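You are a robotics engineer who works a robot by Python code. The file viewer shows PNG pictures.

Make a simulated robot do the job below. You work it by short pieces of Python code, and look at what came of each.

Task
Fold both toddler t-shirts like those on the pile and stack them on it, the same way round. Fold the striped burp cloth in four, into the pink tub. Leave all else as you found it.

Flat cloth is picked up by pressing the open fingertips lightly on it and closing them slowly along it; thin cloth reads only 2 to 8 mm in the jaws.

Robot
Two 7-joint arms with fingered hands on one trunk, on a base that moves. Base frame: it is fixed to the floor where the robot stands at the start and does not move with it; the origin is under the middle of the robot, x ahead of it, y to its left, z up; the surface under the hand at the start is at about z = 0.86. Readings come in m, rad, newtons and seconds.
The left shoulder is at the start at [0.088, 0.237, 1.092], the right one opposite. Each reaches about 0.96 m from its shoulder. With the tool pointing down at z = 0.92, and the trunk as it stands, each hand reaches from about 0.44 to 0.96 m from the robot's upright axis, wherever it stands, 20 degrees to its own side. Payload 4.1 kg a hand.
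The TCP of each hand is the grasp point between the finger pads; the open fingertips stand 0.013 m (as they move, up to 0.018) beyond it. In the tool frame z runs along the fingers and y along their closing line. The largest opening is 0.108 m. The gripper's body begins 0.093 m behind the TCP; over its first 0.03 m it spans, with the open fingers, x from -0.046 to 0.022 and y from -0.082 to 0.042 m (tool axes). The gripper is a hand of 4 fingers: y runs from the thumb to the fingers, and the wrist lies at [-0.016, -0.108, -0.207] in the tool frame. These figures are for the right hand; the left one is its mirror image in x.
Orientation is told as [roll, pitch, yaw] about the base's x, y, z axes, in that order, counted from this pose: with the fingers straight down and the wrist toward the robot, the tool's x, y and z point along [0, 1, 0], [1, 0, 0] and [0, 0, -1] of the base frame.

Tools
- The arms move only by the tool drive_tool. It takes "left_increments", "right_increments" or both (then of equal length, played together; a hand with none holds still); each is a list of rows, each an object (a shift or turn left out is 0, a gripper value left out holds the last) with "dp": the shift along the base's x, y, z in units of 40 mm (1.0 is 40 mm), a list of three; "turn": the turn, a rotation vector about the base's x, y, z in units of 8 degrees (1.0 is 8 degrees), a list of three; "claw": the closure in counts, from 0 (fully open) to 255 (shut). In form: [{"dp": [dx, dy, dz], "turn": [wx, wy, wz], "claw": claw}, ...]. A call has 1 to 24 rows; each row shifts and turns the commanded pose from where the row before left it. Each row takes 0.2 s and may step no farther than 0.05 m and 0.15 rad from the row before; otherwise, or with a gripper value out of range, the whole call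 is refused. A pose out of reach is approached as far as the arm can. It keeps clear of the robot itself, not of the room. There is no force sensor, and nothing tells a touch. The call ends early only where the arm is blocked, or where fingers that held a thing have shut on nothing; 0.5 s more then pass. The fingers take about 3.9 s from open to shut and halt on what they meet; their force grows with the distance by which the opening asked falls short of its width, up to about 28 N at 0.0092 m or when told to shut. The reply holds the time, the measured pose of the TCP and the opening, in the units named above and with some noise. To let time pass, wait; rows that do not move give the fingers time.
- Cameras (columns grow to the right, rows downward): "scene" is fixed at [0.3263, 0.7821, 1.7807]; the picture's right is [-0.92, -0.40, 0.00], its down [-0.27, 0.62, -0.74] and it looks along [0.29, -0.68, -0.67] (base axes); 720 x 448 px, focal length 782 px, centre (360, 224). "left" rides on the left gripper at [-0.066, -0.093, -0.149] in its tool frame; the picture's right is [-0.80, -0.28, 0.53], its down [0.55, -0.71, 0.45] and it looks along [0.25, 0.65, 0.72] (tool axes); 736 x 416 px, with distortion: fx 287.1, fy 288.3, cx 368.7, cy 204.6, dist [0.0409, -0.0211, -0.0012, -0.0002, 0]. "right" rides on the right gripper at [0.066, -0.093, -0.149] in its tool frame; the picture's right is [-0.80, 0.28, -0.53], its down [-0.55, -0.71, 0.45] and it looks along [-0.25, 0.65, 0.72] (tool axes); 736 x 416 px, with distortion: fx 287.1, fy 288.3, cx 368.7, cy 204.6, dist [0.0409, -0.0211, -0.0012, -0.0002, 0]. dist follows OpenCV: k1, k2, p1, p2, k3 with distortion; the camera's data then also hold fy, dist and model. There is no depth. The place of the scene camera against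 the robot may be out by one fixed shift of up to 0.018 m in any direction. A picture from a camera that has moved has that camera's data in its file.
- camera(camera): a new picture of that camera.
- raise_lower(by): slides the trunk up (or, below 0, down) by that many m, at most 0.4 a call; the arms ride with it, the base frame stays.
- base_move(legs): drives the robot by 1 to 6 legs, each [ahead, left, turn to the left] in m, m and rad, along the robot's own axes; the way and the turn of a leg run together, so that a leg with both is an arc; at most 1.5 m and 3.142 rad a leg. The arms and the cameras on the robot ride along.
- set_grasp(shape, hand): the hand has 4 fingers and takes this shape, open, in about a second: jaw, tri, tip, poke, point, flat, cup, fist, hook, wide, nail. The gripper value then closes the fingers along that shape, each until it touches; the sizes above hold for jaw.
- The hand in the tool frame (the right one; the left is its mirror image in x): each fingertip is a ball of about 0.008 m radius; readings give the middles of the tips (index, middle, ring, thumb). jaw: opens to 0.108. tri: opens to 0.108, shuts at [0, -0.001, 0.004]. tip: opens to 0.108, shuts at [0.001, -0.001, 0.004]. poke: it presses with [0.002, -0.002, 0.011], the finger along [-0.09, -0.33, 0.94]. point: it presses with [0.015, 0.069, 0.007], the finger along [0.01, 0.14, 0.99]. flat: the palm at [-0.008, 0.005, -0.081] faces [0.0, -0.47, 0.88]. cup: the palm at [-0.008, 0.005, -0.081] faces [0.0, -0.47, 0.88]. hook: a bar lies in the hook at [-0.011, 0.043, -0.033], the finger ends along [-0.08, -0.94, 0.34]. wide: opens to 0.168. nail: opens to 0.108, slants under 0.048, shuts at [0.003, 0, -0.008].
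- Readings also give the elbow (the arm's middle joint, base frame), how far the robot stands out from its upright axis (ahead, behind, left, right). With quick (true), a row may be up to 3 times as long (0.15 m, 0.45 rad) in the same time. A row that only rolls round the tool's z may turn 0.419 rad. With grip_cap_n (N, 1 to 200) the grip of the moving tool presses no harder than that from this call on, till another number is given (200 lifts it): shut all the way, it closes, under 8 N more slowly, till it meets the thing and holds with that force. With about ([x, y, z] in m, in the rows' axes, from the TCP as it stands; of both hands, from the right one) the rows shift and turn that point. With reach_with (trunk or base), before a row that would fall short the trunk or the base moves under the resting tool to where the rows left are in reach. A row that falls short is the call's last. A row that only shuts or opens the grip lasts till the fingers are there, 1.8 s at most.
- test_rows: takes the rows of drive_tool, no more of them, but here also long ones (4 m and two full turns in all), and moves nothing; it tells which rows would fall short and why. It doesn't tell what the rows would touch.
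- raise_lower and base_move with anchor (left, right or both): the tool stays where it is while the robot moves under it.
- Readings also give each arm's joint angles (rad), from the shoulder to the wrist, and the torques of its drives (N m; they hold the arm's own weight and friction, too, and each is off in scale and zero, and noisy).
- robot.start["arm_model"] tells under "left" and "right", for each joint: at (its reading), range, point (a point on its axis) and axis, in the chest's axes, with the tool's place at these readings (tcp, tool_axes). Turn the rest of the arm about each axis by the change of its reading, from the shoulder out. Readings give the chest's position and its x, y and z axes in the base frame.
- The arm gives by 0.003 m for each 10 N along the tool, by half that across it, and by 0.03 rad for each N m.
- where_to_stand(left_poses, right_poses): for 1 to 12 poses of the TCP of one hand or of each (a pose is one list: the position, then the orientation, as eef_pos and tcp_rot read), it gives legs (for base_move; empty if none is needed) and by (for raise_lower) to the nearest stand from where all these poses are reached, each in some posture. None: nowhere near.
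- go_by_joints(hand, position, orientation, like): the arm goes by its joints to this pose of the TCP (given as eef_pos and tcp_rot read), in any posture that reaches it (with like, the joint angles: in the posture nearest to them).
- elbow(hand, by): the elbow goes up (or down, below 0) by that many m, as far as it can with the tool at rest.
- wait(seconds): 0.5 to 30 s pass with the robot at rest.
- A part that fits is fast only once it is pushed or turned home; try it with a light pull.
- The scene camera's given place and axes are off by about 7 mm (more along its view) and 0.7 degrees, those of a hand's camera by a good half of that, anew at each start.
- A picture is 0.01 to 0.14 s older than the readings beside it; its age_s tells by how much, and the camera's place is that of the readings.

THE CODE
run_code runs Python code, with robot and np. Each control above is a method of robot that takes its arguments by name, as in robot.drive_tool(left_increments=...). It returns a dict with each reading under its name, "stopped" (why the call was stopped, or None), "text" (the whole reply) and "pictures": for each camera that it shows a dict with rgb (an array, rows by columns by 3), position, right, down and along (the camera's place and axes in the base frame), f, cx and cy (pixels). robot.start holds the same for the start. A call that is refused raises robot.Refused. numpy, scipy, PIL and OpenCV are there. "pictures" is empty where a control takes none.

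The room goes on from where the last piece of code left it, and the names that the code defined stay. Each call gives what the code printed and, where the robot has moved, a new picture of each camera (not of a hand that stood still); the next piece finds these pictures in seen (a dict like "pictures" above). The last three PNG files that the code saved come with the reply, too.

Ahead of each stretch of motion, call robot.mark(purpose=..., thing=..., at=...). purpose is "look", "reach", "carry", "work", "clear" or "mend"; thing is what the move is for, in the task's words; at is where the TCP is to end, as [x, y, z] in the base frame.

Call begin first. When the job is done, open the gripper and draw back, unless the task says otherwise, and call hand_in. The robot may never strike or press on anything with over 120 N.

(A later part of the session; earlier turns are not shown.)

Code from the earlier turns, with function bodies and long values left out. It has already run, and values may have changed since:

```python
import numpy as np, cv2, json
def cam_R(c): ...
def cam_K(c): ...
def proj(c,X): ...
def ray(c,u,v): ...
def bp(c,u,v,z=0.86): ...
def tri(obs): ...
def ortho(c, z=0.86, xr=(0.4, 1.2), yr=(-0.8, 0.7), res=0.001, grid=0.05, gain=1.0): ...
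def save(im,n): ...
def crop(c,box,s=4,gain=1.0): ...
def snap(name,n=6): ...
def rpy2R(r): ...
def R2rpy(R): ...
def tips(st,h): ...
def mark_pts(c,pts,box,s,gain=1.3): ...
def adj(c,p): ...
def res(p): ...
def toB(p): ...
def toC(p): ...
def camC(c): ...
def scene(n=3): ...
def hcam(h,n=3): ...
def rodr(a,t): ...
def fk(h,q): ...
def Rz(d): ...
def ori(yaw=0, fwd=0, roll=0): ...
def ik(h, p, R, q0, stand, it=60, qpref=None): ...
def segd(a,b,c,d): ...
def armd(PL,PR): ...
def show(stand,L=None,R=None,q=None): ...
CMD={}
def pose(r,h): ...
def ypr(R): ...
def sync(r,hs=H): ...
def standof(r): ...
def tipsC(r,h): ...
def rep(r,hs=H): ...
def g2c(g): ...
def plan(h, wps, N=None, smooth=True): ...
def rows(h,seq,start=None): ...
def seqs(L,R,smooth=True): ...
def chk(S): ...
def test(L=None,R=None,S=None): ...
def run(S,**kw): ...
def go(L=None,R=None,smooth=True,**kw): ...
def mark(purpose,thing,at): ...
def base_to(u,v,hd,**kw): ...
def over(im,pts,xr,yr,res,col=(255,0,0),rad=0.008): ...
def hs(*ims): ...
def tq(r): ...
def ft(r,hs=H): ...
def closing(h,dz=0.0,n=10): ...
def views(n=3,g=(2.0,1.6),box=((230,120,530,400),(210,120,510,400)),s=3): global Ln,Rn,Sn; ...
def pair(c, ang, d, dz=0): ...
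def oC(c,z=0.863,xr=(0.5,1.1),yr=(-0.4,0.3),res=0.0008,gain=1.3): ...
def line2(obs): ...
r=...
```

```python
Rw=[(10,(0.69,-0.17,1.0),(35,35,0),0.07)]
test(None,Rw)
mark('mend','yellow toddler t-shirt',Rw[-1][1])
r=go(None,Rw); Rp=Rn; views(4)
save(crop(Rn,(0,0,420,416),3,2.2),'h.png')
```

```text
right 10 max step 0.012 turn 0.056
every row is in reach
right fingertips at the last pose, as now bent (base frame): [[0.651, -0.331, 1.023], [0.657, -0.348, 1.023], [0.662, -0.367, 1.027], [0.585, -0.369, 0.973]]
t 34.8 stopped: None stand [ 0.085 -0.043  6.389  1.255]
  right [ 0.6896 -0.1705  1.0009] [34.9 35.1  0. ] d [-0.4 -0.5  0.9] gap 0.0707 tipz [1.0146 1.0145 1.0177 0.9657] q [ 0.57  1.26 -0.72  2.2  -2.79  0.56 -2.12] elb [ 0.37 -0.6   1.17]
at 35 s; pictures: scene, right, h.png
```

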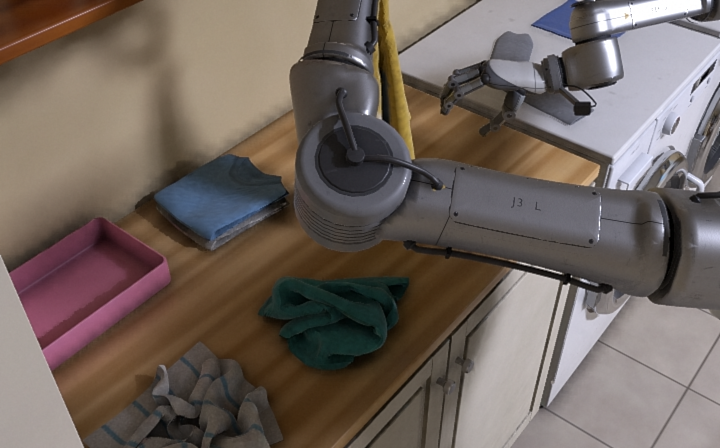

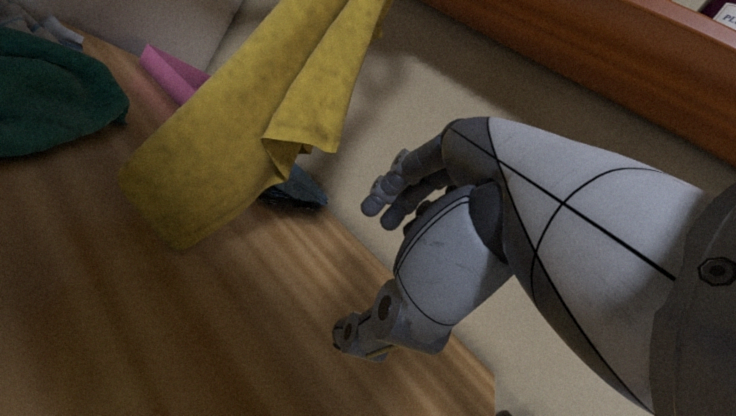

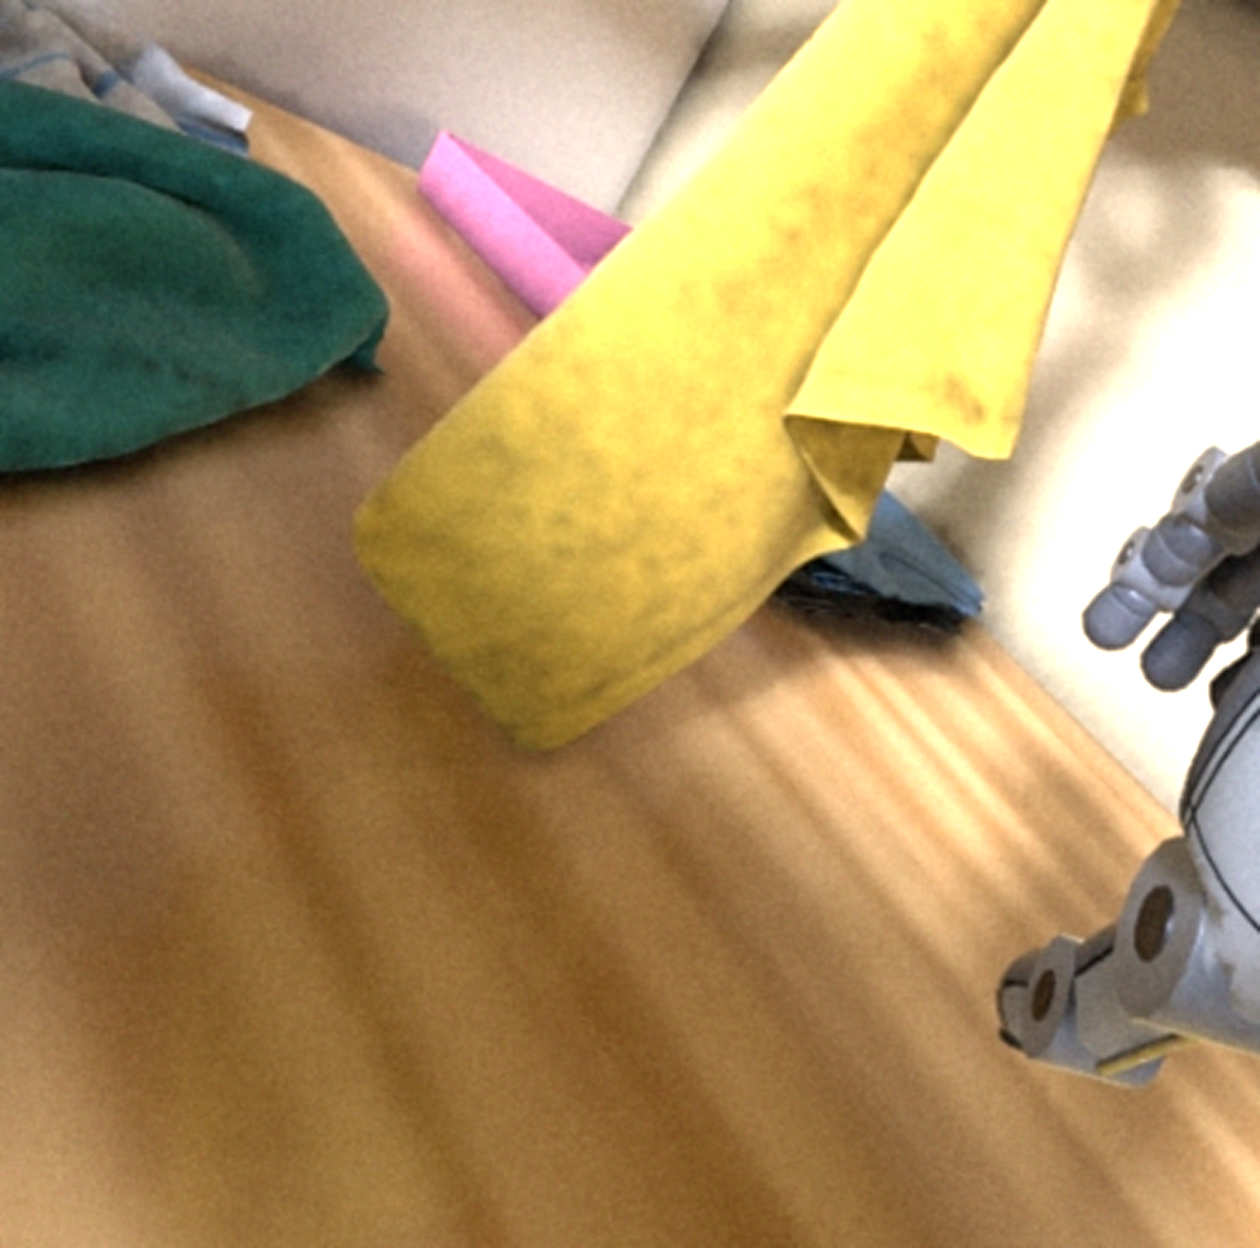

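```python
print(tri([(Rn,335,152.7),(Rp,99,47)])); print(tri([(Rn,324,152),(Rp,93,54)])); print(tri([(Rn,287.3,180),(Rp,50,87)]))
for uv in [(311,153),(262.3,138.3),(180,250),(119,180),(381,37)]:
    d=ray(Rn,*uv); print(uv,[(np.round(Rn['position']+d*t,3),round(np.linalg.norm(Rn['position']+d*t-CMD['left'][0]),3)) for t in (0.25,0.3,0.35)])
save(crop(Rn,(240,90,370,200),10,2.4),'a.png')
```

```text
(array([ 0.76892303, -0.05733571,  1.02845494]), [array([0.3, 0.9]), array([-2. , -2.1])])
(array([ 0.77316538, -0.04653135,  1.01956132]), [array([1.5, 3.4]), array([-8.4, -7.9])])
(array([ 0.78610082, -0.01350361,  0.96644395]), [array([-0.6, -1.4]), array([2.9, 2.6])])
(311, 153) [(array([ 0.722, -0.067,  1.023]), np.float64(0.301)), (array([ 0.762, -0.039,  1.014]), np.float64(0.302)), (array([ 0.802, -0.01 ,  1.004]), np.float64(0.311))]
(262.3, 138.3) [(array([ 0.696, -0.04 ,  1.012]), np.float64(0.309)), (array([ 0.731, -0.006,  1.   ]), np.float64(0.312)), (array([0.766, 0.028, 0.988]), np.float64(0.322))]
(180, 250) [(array([ 0.661, -0.066,  0.921]), np.float64(0.408)), (array([ 0.688, -0.037,  0.891]), np.float64(0.428)), (array([ 0.716, -0.008,  0.86 ]), np.float64(0.451))]
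(119, 180) [(array([ 0.631, -0.022,  0.945]), np.float64(0.386)), (array([0.652, 0.015, 0.92 ]), np.float64(0.401)), (array([0.674, 0.052, 0.895]), np.float64(0.422))]
(381, 37) [(array([ 0.718, -0.064,  1.126]), np.float64(0.205)), (array([ 0.757, -0.035,  1.137]), np.float64(0.182)), (array([ 0.796, -0.006,  1.148]), np.float64(0.17))]
at 35 s; pictures: a.png
```

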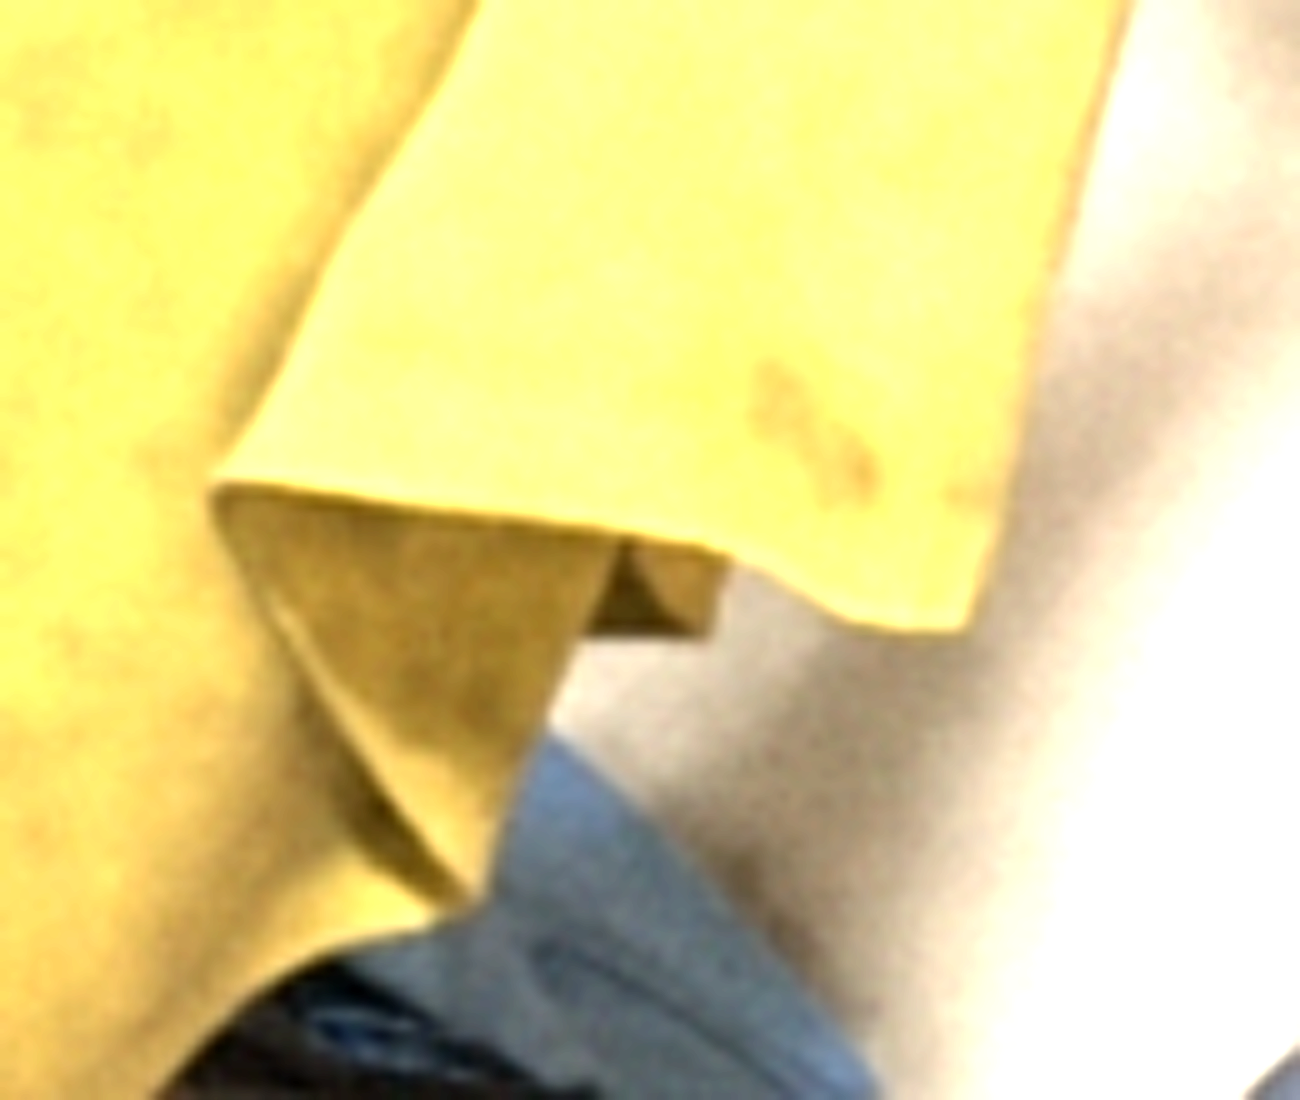

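```python
Rw=[(8,(0.75,-0.16,1.04),(32,12,35),0.05),(14,(0.785,-0.095,1.055),(30,0,55),0.045),(18,(0.753,-0.038,1.045),None,None)]
test(None,Rw)
```

```text
right 18 max step 0.020 turn 0.089
every row is in reach
right fingertips at the last pose, as now bent (base frame): [[0.753, -0.224, 1.051], [0.756, -0.234, 1.036], [0.759, -0.248, 1.023], [0.672, -0.254, 1.04]]
at 35 s; pictures: scene
```

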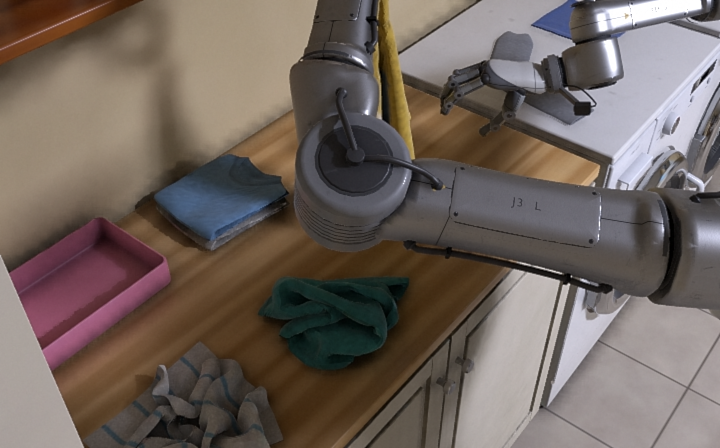

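```python
mark('mend','yellow toddler t-shirt',Rw[1][1])
r=go(None,Rw[:2]); Rq=Rn; views(4)
save(crop(Rn,(100,60,500,416),3,2.2),'h.png')
print(proj(Rn,[0.769,-0.057,1.028]),proj(Rn,[0.753,-0.038,1.045]))
```

```text
t 38.8 stopped: None stand [ 0.085 -0.043  6.389  1.255]
  right [ 0.7846 -0.0946  1.0561] [29.9 -0.2 54.9] d [-0.4  0.4  1.1] gap 0.0448 tipz [1.0532 1.0377 1.0243 1.0435] q [ 1.83  0.84 -2.36  1.26 -2.41 -0.78 -0.85] elb [ 0.55 -0.38  1.4 ]
[334.72789643 279.10850905] [296.25705359 270.02619202]
at 39 s; pictures: scene, right, h.png
```

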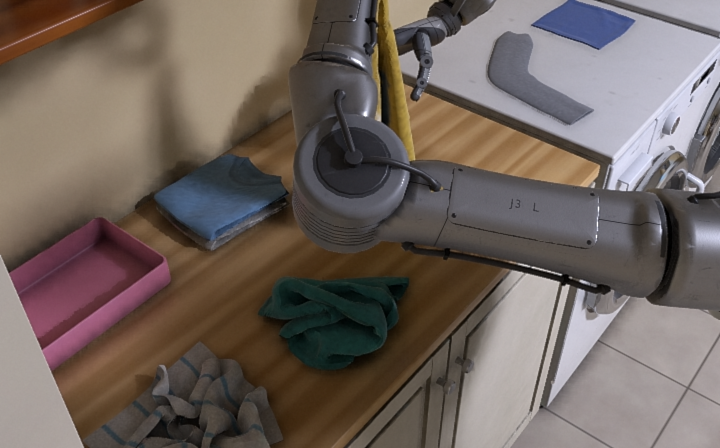

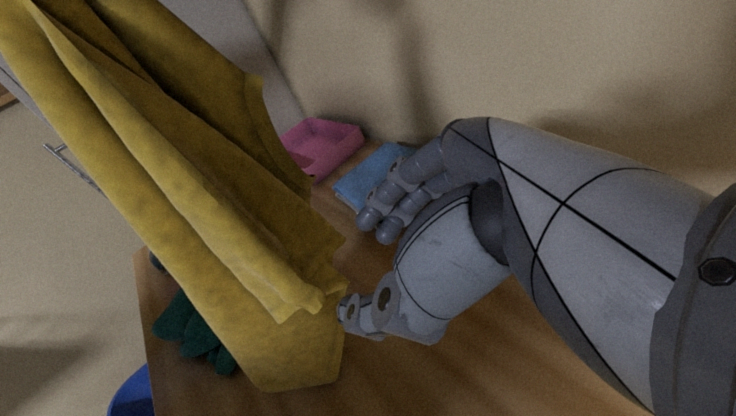

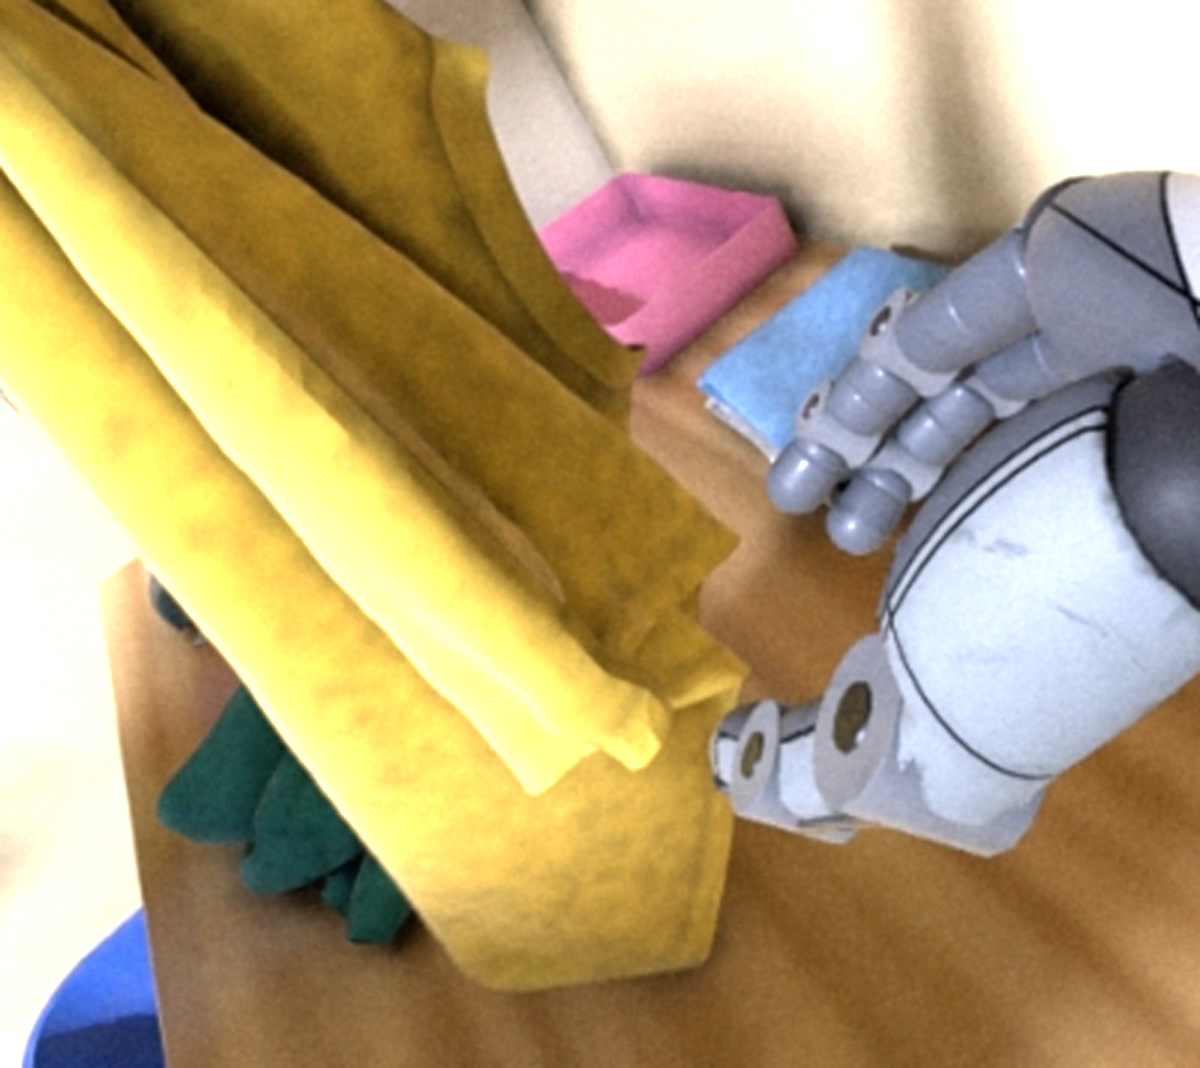

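```python
print(tri([(Rn,100+668/3,60+720/3),(Rq,335,152.7),(Rp,99,47)]))
print(tri([(Rn,100+640/3,60+770/3),(Rq,324,152),(Rp,93,54)]))
print(tri([(Rn,100+535/3,60+793/3),(Rq,262.3,138.3)]))
print(tri([(Rn,100+748/3,60+672/3),(Rq,287.3,180)]))
print(tri([(Rn,100+738/3,60+540/3),(Rq,311,153)]))
print(tri([(Rn,100+708/3,60+963/3),(Rq,180,250)]))
print(tri([(Rn,100+485/3,60+50/3),(Rq,381,37)]))
print(np.round(tipsC(r,'right'),3))
```

```text
(array([ 0.75471943, -0.06802285,  1.03409357]), [array([ 2.4, -3.3]), array([ 3.7, -0.7]), array([-15.6,   4.2])])
(array([ 0.74502624, -0.06913479,  1.03170348]), [array([ 3.8, -6.9]), array([8.7, 0.5]), array([-36.3,   6.1])])
(array([ 0.71404898, -0.02403116,  1.0044404 ]), [array([-1.9, -0.7]), array([0.6, 2. ])])
(array([ 0.78247769, -0.0184919 ,  0.96690168]), [array([-0.6, -0.3]), array([0.2, 0.6])])
(array([ 0.80749788, -0.00635232,  1.00264933]), [array([-0.4, -0.2]), array([0.1, 0.4])])
(array([ 0.70729142, -0.01904505,  0.86971852]), [array([-1.1, -0.7]), array([0.7, 1.4])])
(array([0.82700664, 0.01755245, 1.15720051]), [array([1. , 0.6]), array([ 0.1, -0.7])])
[[ 0.807 -0.073  1.061]
 [ 0.812 -0.081  1.046]
 [ 0.819 -0.093  1.032]
 [ 0.757 -0.109  1.051]]
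at 39 s; pictures: none, as the robot has not moved
```

```python
mark('mend','yellow toddler t-shirt',(0.742,-0.047,1.053))
r=go(None,[(6,(0.742,-0.047,1.053),None,0.04),(12,None,None,0.013),(13,None,None,0.0),(15,None,None,0.0)]); views(3); ft(r)
```

```text
t 44.1 stopped: None stand [ 0.085 -0.043  6.389  1.255]
  right [ 0.7423 -0.0462  1.0537] [29.8 -0.2 54.9] d [0.3 0.8 0.7] gap 0.0065 tipz [1.0489 1.0362 1.0238 1.0488] q [ 1.87  0.85 -2.31  1.45 -2.34 -0.62 -0.95] elb [ 0.54 -0.38  1.41]
  tips left [[-0.0094, 0.0123, 0.0057], [0.01, 0.0111, 0.0052], [0.0268, 0.0036, -0.0003], [-0.0021, 0.0012, 0.0001]]
  tips right [[0.0071, 0.0107, 0.0045], [-0.0104, 0.0083, 0.0017], [-0.0268, 0.0071, -0.0001], [0.0032, -0.0013, -0.0009]]
at 45 s; pictures: scene, right, h.png
```

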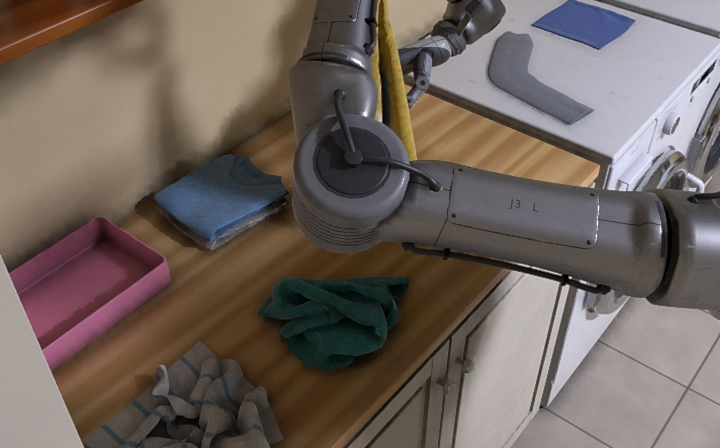

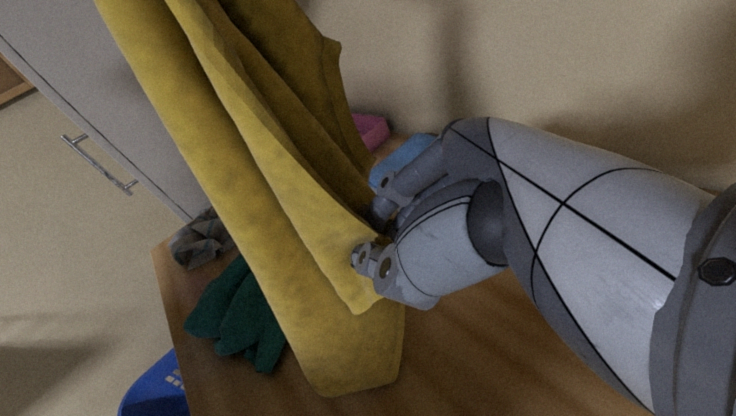

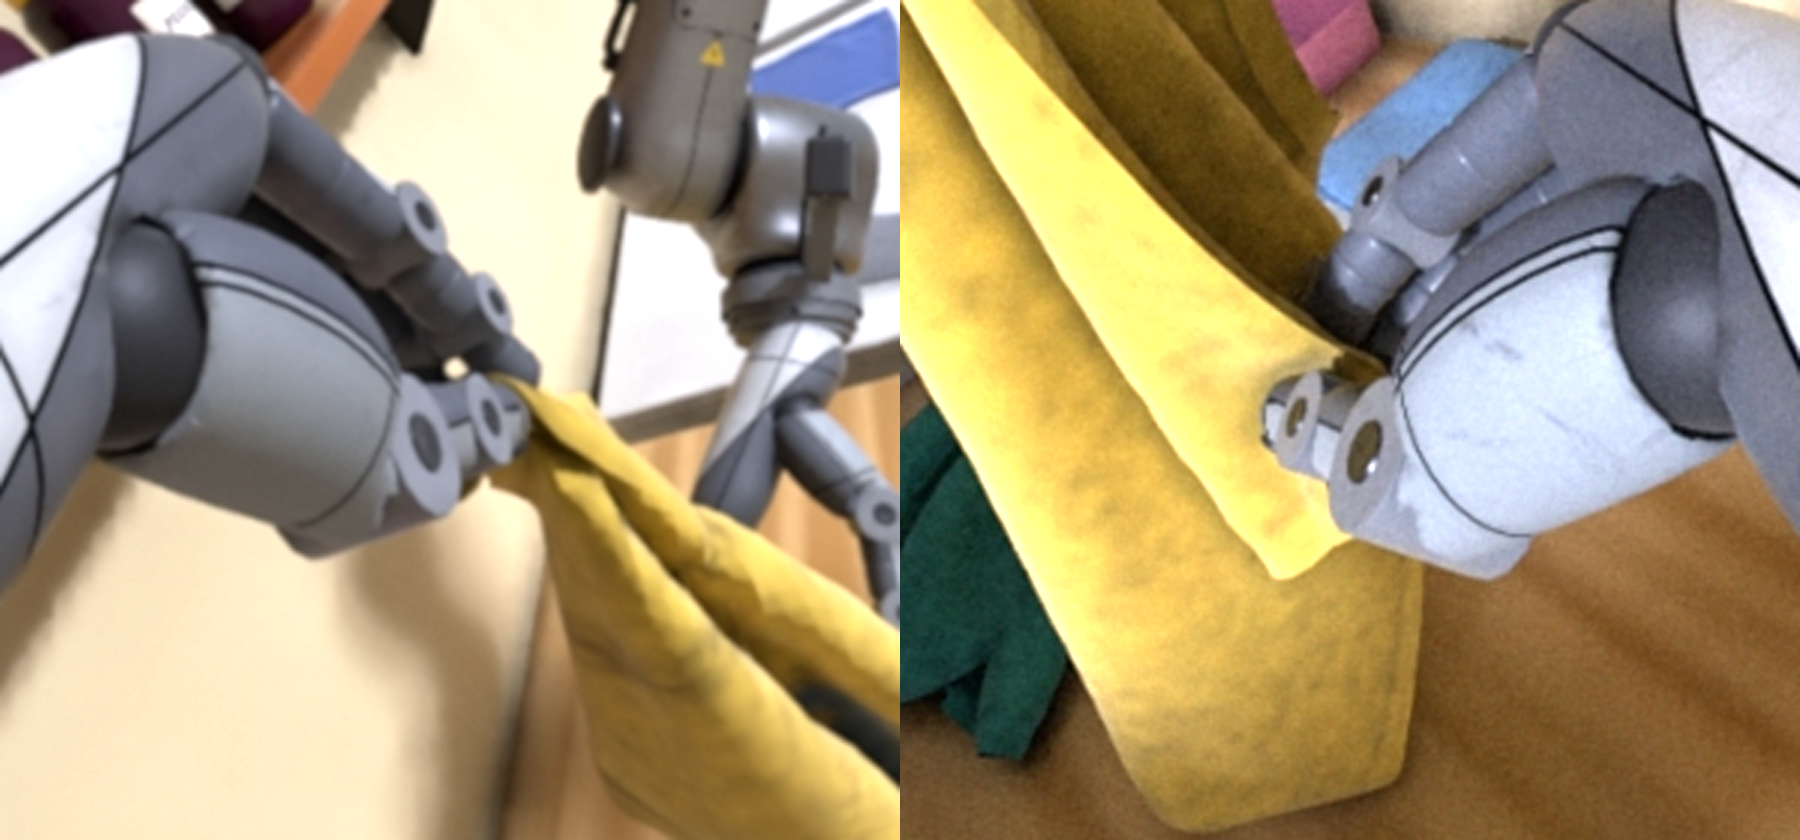

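```python
def arc(Lp,ang,az,d):
    a=np.radians(ang); z=np.radians(az); return np.array(Lp)+d*np.array([np.sin(a)*np.cos(z),np.sin(a)*np.sin(z),-np.cos(a)])
L1p=np.array([0.77,0.01,1.315]);L2p=np.array([0.80,-0.01,1.32])
Lw=[(8,L1p,(-65,28,0),None),(18,L2p,(-55,35,0),None)]
Rw=[(8,arc(L1p,45,-92,0.258),(20,12,35),None),(13,arc((L1p+L2p)/2,68,-88,0.26),(12,22,22),None),(18,arc(L2p,83,-85,0.262),(5,30,10),None)]
test(Lw,Rw); print(Rw)
```

```text
left 18 max step 0.004 turn 0.021
right 18 max step 0.025 turn 0.069
right hand would fall short: row 13, 14, 15, 16, 17, 18 (row 13: joint 3, 5 at its end (1 is at the shoulder); short by 0.012 m and 0.035 rad; another posture of the arm reaches the last pose; with reach_with the robot looks for a place from which the rows are in reach)
left fingertips at the last pose, as now bent (base frame): [[0.763, -0.245, 1.323], [0.78, -0.236, 1.323], [0.793, -0.222, 1.322], [0.764, -0.23, 1.321]]
right fingertips at the last pose, as now bent (base frame): [[0.73, -0.475, 1.292], [0.725, -0.495, 1.289], [0.718, -0.511, 1.287], [0.718, -0.482, 1.291]]
[(8, array([ 0.76363316, -0.17232242,  1.13256645]), (20, 12, 35), None), (13, array([ 0.79341314, -0.24092095,  1.22010229]), (12, 22, 22), None), (18, array([ 0.8226646 , -0.26905753,  1.28807023]), (5, 30, 10), None)]
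at 47 s; pictures: scene
```

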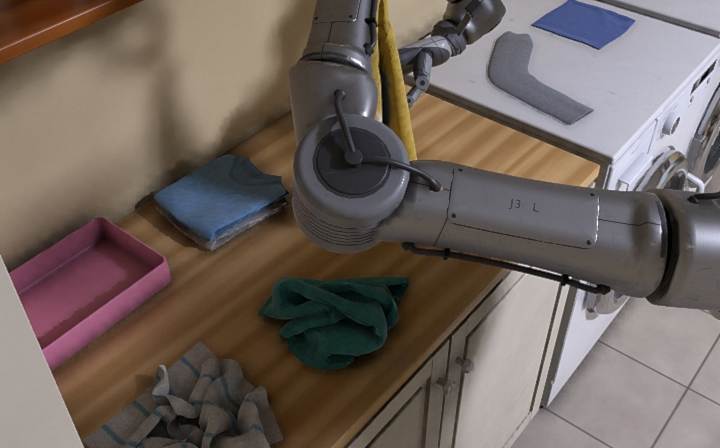

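```python
def ok(L=None,R=None,S=None):
    S=S or seqs(L,R); n=len(next(iter(S.values()))); idx=np.unique(np.round(np.linspace(0,n-1,min(n,24))).astype(int))
    return ' | '.join(x[:150] for x in robot.test_rows(**{h+'_increments':rows(h,[sq[i] for i in idx]) for h,sq in S.items()})['text'].split('\n') if 'fingertips at' not in x)
for o1,o2,o3 in [((30,10,15),(20,20,5),(5,30,5)),((35,0,25),(25,10,10),(5,30,5)),((15,0,25),(5,10,10),(0,30,5)),((35,25,15),(20,30,5),(5,30,5)),((10,10,55),(0,20,45),(0,30,40))]:
    Rw=[(8,arc(L1p,40,-92,0.258),o1,None),(13,arc((L1p+L2p)/2,65,-88,0.26),o2,None),(18,arc(L2p,83,-85,0.262),o3,None)]
    print(o1,o2,o3,ok(Lw,Rw))
```

```text
(30, 10, 15) (20, 20, 5) (5, 30, 5) right hand would fall short: row 10, 11, 12, 13, 14, 15 (row 10: joint 3, 5 at its end (1 is at the shoulder); short by 0.005 m and 0.017 rad; another
(35, 0, 25) (25, 10, 10) (5, 30, 5) right hand would fall short: row 10, 11, 12, 13, 14, 16 (row 10: joint 3, 5 at its end (1 is at the shoulder); short by 0.023 m and 0.07 rad; another 
(15, 0, 25) (5, 10, 10) (0, 30, 5) right hand would fall short: row 8, 9, 10, 11, 12, 13, 16 (row 8: joint 3, 5 at its end (1 is at the shoulder); short by 0.007 m and 0.035 rad; anothe
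(35, 25, 15) (20, 30, 5) (5, 30, 5) every row is in reach
(10, 10, 55) (0, 20, 45) (0, 30, 40) every row is in reach
at 47 s; pictures: scene
```

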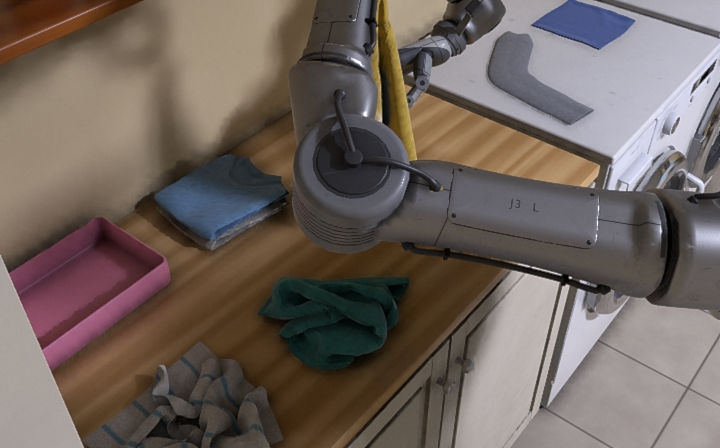

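```python
Lw=[(10,L1p,(-65,28,0),None),(22,L2p,(-55,35,0),None)]
Rw=[(10,arc(L1p,40,-92,0.258),(35,25,15),None),(16,arc((L1p+L2p)/2,65,-88,0.26),(20,30,5),None),(22,arc(L2p,83,-85,0.262),(5,30,5),None)]
t=ok(Lw,Rw); print(t)
if t.startswith('every'):
    mark('work','yellow toddler t-shirt',Rw[-1][1]); r=go(Lw,Rw)
```

```text
every row is in reach
t 52.0 stopped: None stand [ 0.085 -0.043  6.389  1.256]
  left [ 0.7998 -0.0096  1.3204] [-55.3  35.3   0.6] d [-0.2  0.4  0.4] gap 0.0 tipz [1.3148 1.3144 1.315  1.313 ] q [ 1.48  0.85 -0.95  1.75  1.43 -0.62  0.26] elb [0.47 0.41 1.31]
  right [ 0.8224 -0.2696  1.288 ] [ 5.  29.7  4.9] d [-0.2 -0.5 -0.1] gap 0.0018 tipz [1.2821 1.2802 1.2806 1.2824] q [ 2.28  1.42 -2.12  1.78 -2.03  0.57 -1.91] elb [ 0.38 -0.53  1.5 ]
at 52 s; pictures: scene, right, left
```

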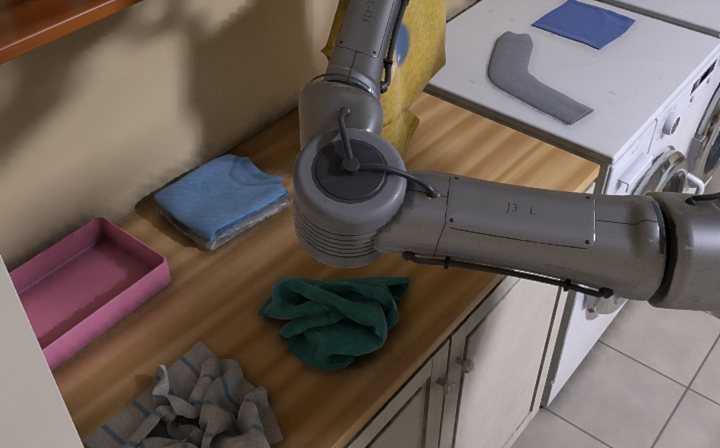

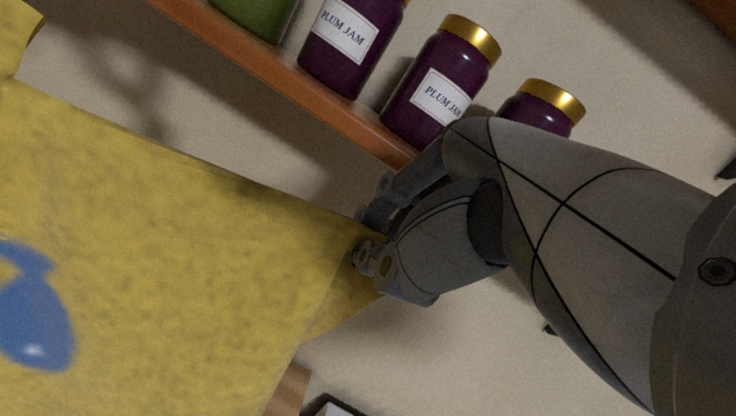

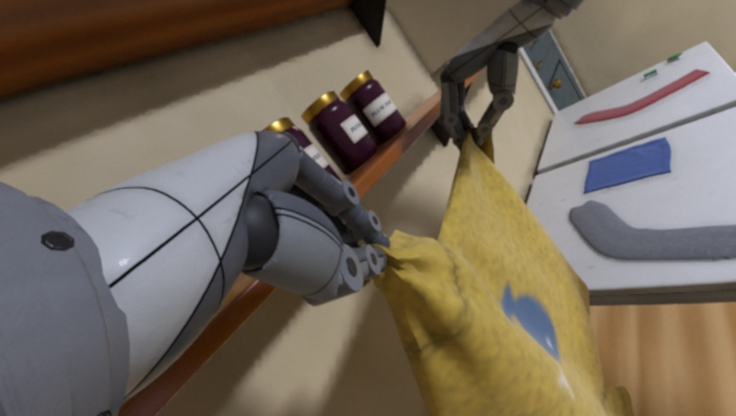

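```python
views(3)
save(crop(Sn,(290,0,480,200),6,1.6),'h.png')
for nm,uv in [('hem low',(445,62)),('sleeve',(419,120)),('bottom',(405,163)),('collar',(322,52))]:
    d=ray(Sn,*uv); print(nm,[np.round(Sn['position']+d*(u_-Sn['position'][0])/d[0],3) for u_ in (0.78,0.81,0.84)])
print(tri([(Sn,445,62),(Ln,588,290)]))
```

```text
hem low [array([ 0.78 , -0.227,  1.054]), array([ 0.81 , -0.275,  1.021]), array([ 0.84 , -0.322,  0.988])]
sleeve [array([ 0.78 , -0.154,  0.968]), array([ 0.81 , -0.199,  0.931]), array([ 0.84 , -0.243,  0.894])]
bottom [array([ 0.78 , -0.116,  0.892]), array([ 0.81 , -0.159,  0.852]), array([ 0.84 , -0.201,  0.811])]
collar [array([0.78 , 0.098, 1.221]), array([0.81 , 0.066, 1.195]), array([0.84 , 0.033, 1.17 ])]
(array([ 0.80427418, -0.26339319,  1.02769996]), [array([-0.6,  0.3]), array([ 0.6, -0.8])])
at 53 s; pictures: h.png
```

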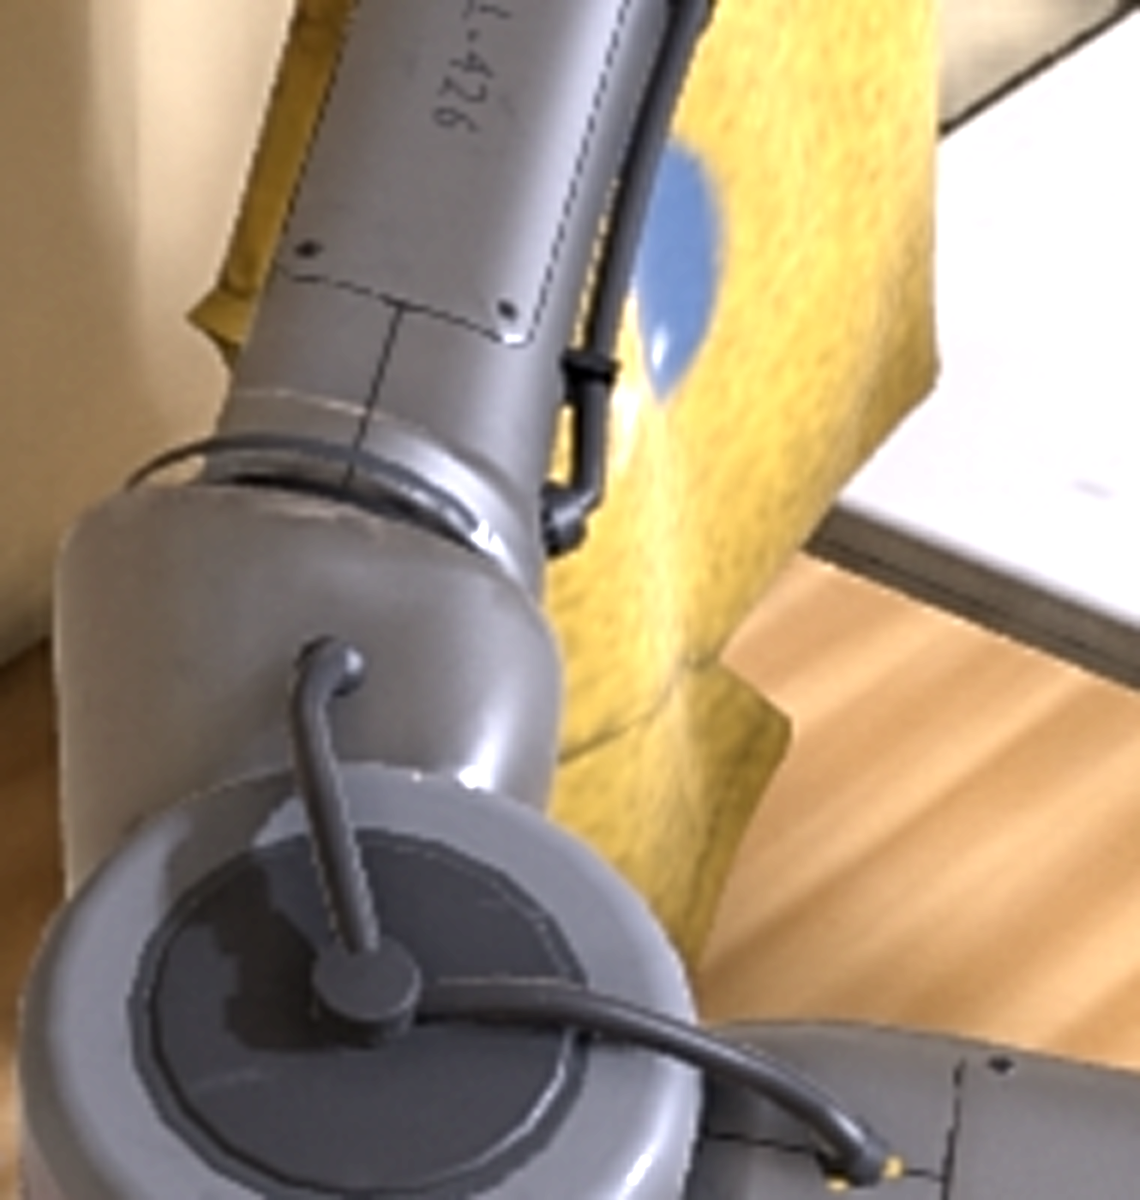

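```python
Lw=[(7,(0.845,-0.045,1.318),(-50,42,0),None),(9,(0.845,-0.045,1.312),None,None),(12,(0.822,-0.045,1.275),(-50,40,0),None),(16,(0.815,-0.045,1.22),(-50,35,0),None),(24,(0.695,-0.045,1.10),(-45,25,0),None)]
Rw=[(7,(0.858,-0.303,1.266),(3,40,3),None),(9,(0.858,-0.303,1.260),None,None),(12,(0.835,-0.303,1.223),(3,38,3),None),(16,(0.826,-0.303,1.166),(5,33,3),None),(24,(0.702,-0.303,1.04),(10,22,0),None)]
t=ok(Lw,Rw); print(t)
if t.startswith('every'):
    mark('work','yellow toddler t-shirt',Lw[-1][1]); r=go(Lw,Rw); views(3); save(hs(oC(Sn),oC(Rn,gain=2)),'h.png'); save(oC(Ln),'c.png')
```

```text
every row is in reach
t 59.3 stopped: None stand [ 0.085 -0.043  6.389  1.256]
  left [ 0.6944 -0.045   1.1009] [-45.3  25.2   0.3] d [-0.6  0.   0.9] gap 0.0 tipz [1.0935 1.0929 1.0948 1.0933] q [ 1.05  0.7  -1.04  2.14  0.57 -0.93  0.83] elb [0.45 0.4  1.14]
  right [ 0.7016 -0.3034  1.0414] [ 9.8 22.   0. ] d [-0.4 -0.4  1.4] gap 0.0017 tipz [1.033  1.0332 1.0355 1.0354] q [ 1.74  1.54 -1.97  2.26 -2.77  0.79 -1.42] elb [ 0.39 -0.58  1.4 ]
at 60 s; pictures: scene, right, left, h.png, c.png
```

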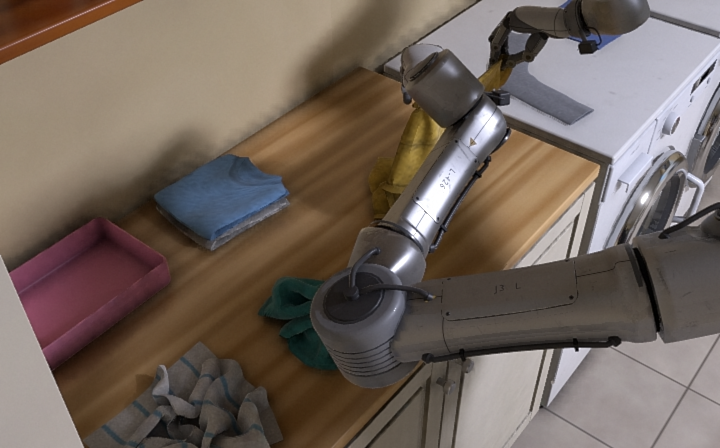

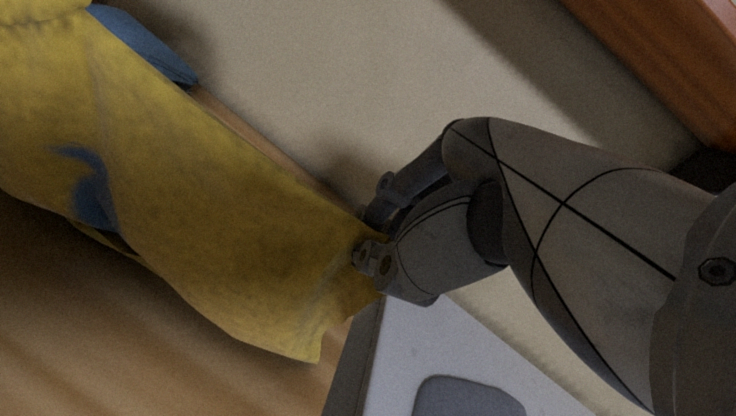

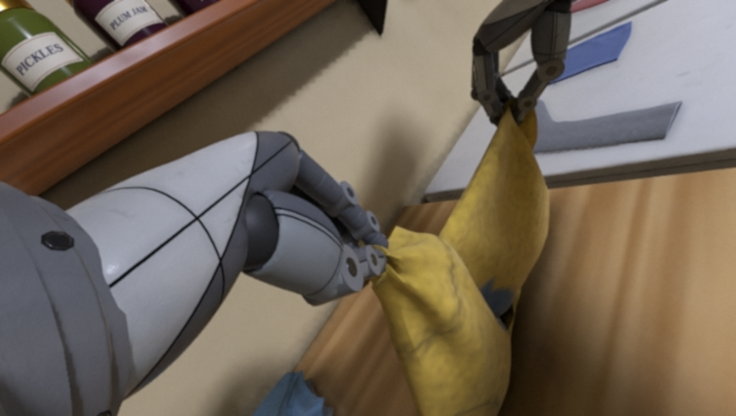

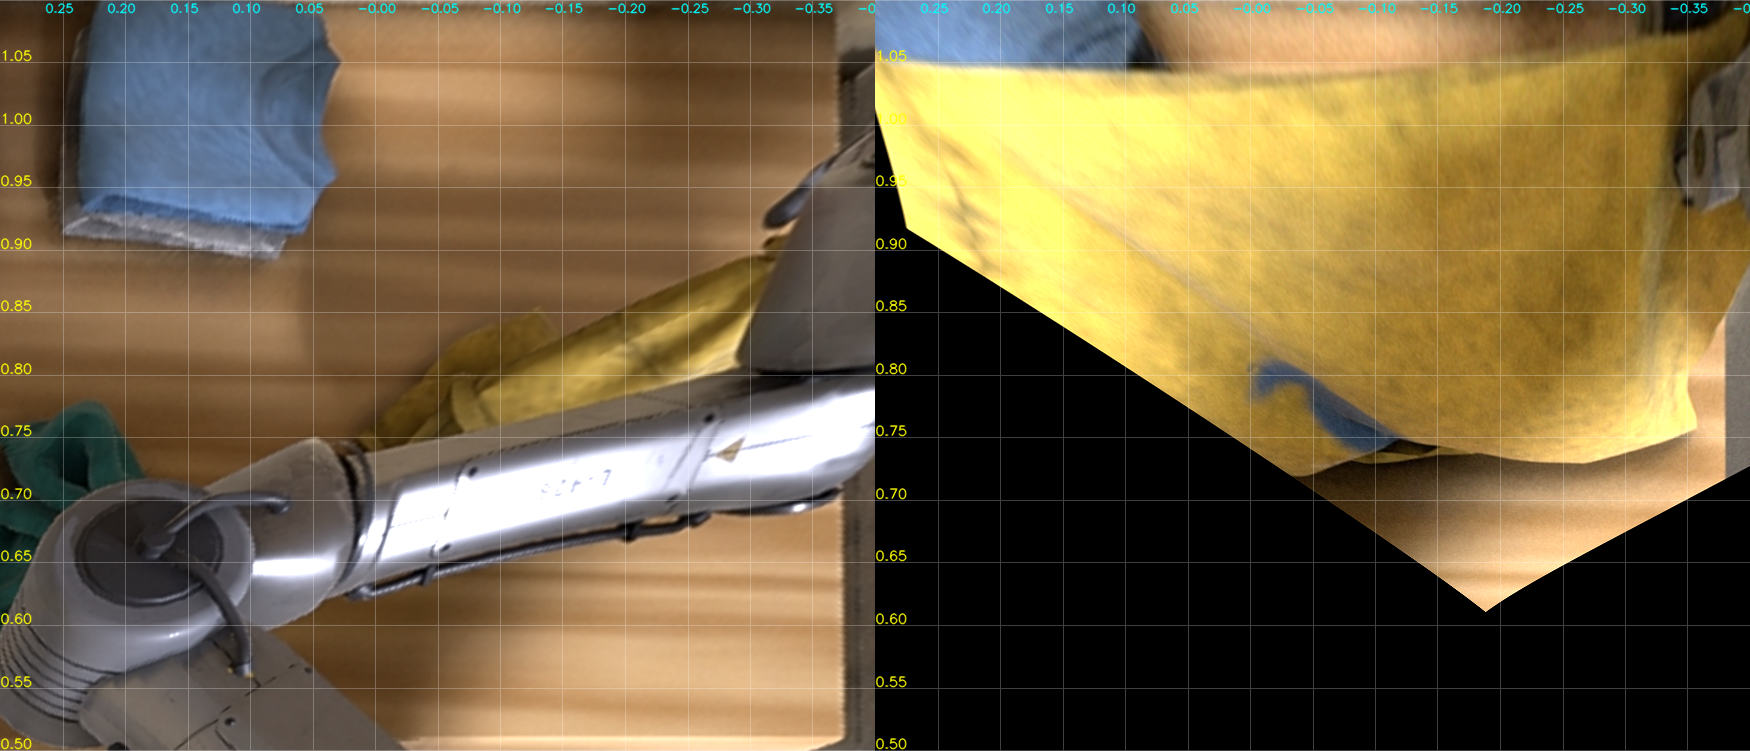

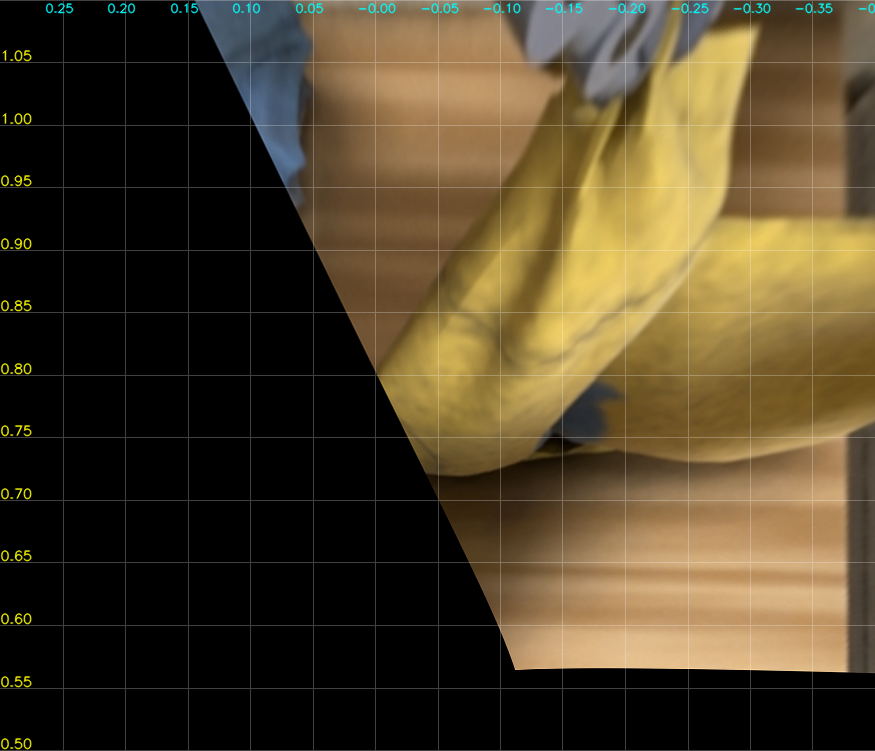

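```python
save(crop(Sn,(350,90,470,240),8,1.8),'a.png')
```

```text
at 60 s; pictures: a.png
```

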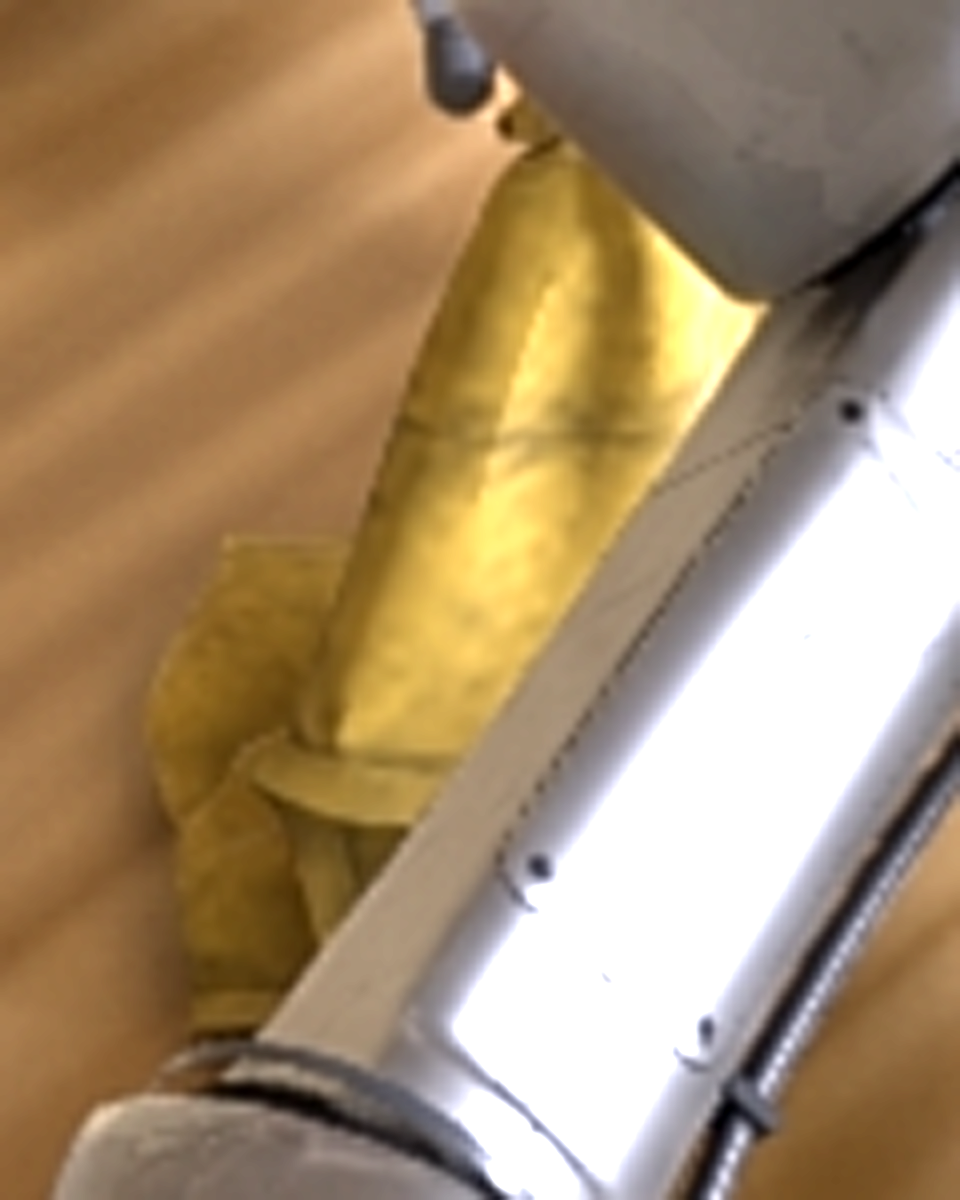

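```python
Lw=[(12,(0.58,-0.04,0.99),(-40,8,0),None)]
Rw=[(12,(0.575,-0.30,0.927),(20,0,0),None)]
t=ok(Lw,Rw); print(t)
if t.startswith('every'):
    mark('work','yellow toddler t-shirt',Lw[-1][1]); r=go(Lw,Rw); views(3); save(hs(oC(Sn),oC(Rn,gain=2)),'h.png'); save(oC(Ln),'c.png')
```

```text
every row is in reach
t 64.2 stopped: None stand [ 0.085 -0.043  6.389  1.256]
  left [ 0.5798 -0.0397  0.9904] [-40.1   8.2   0.5] d [-0.2  0.3  0.4] gap 0.0 tipz [0.9782 0.9785 0.9834 0.981 ] q [ 0.96  0.64 -1.23  2.34  0.47 -1.3   1.01] elb [0.44 0.39 1.1 ]
  right [ 0.575  -0.301   0.9283] [20.  -0.  -0.2] d [-0.  -1.   1.3] gap 0.0014 tipz [0.9153 0.917  0.9209 0.9212] q [ 1.58  1.5  -2.04  2.3  -2.55  0.67 -1.72] elb [ 0.4  -0.58  1.37]
at 65 s; pictures: scene, right, left, h.png, c.png
```

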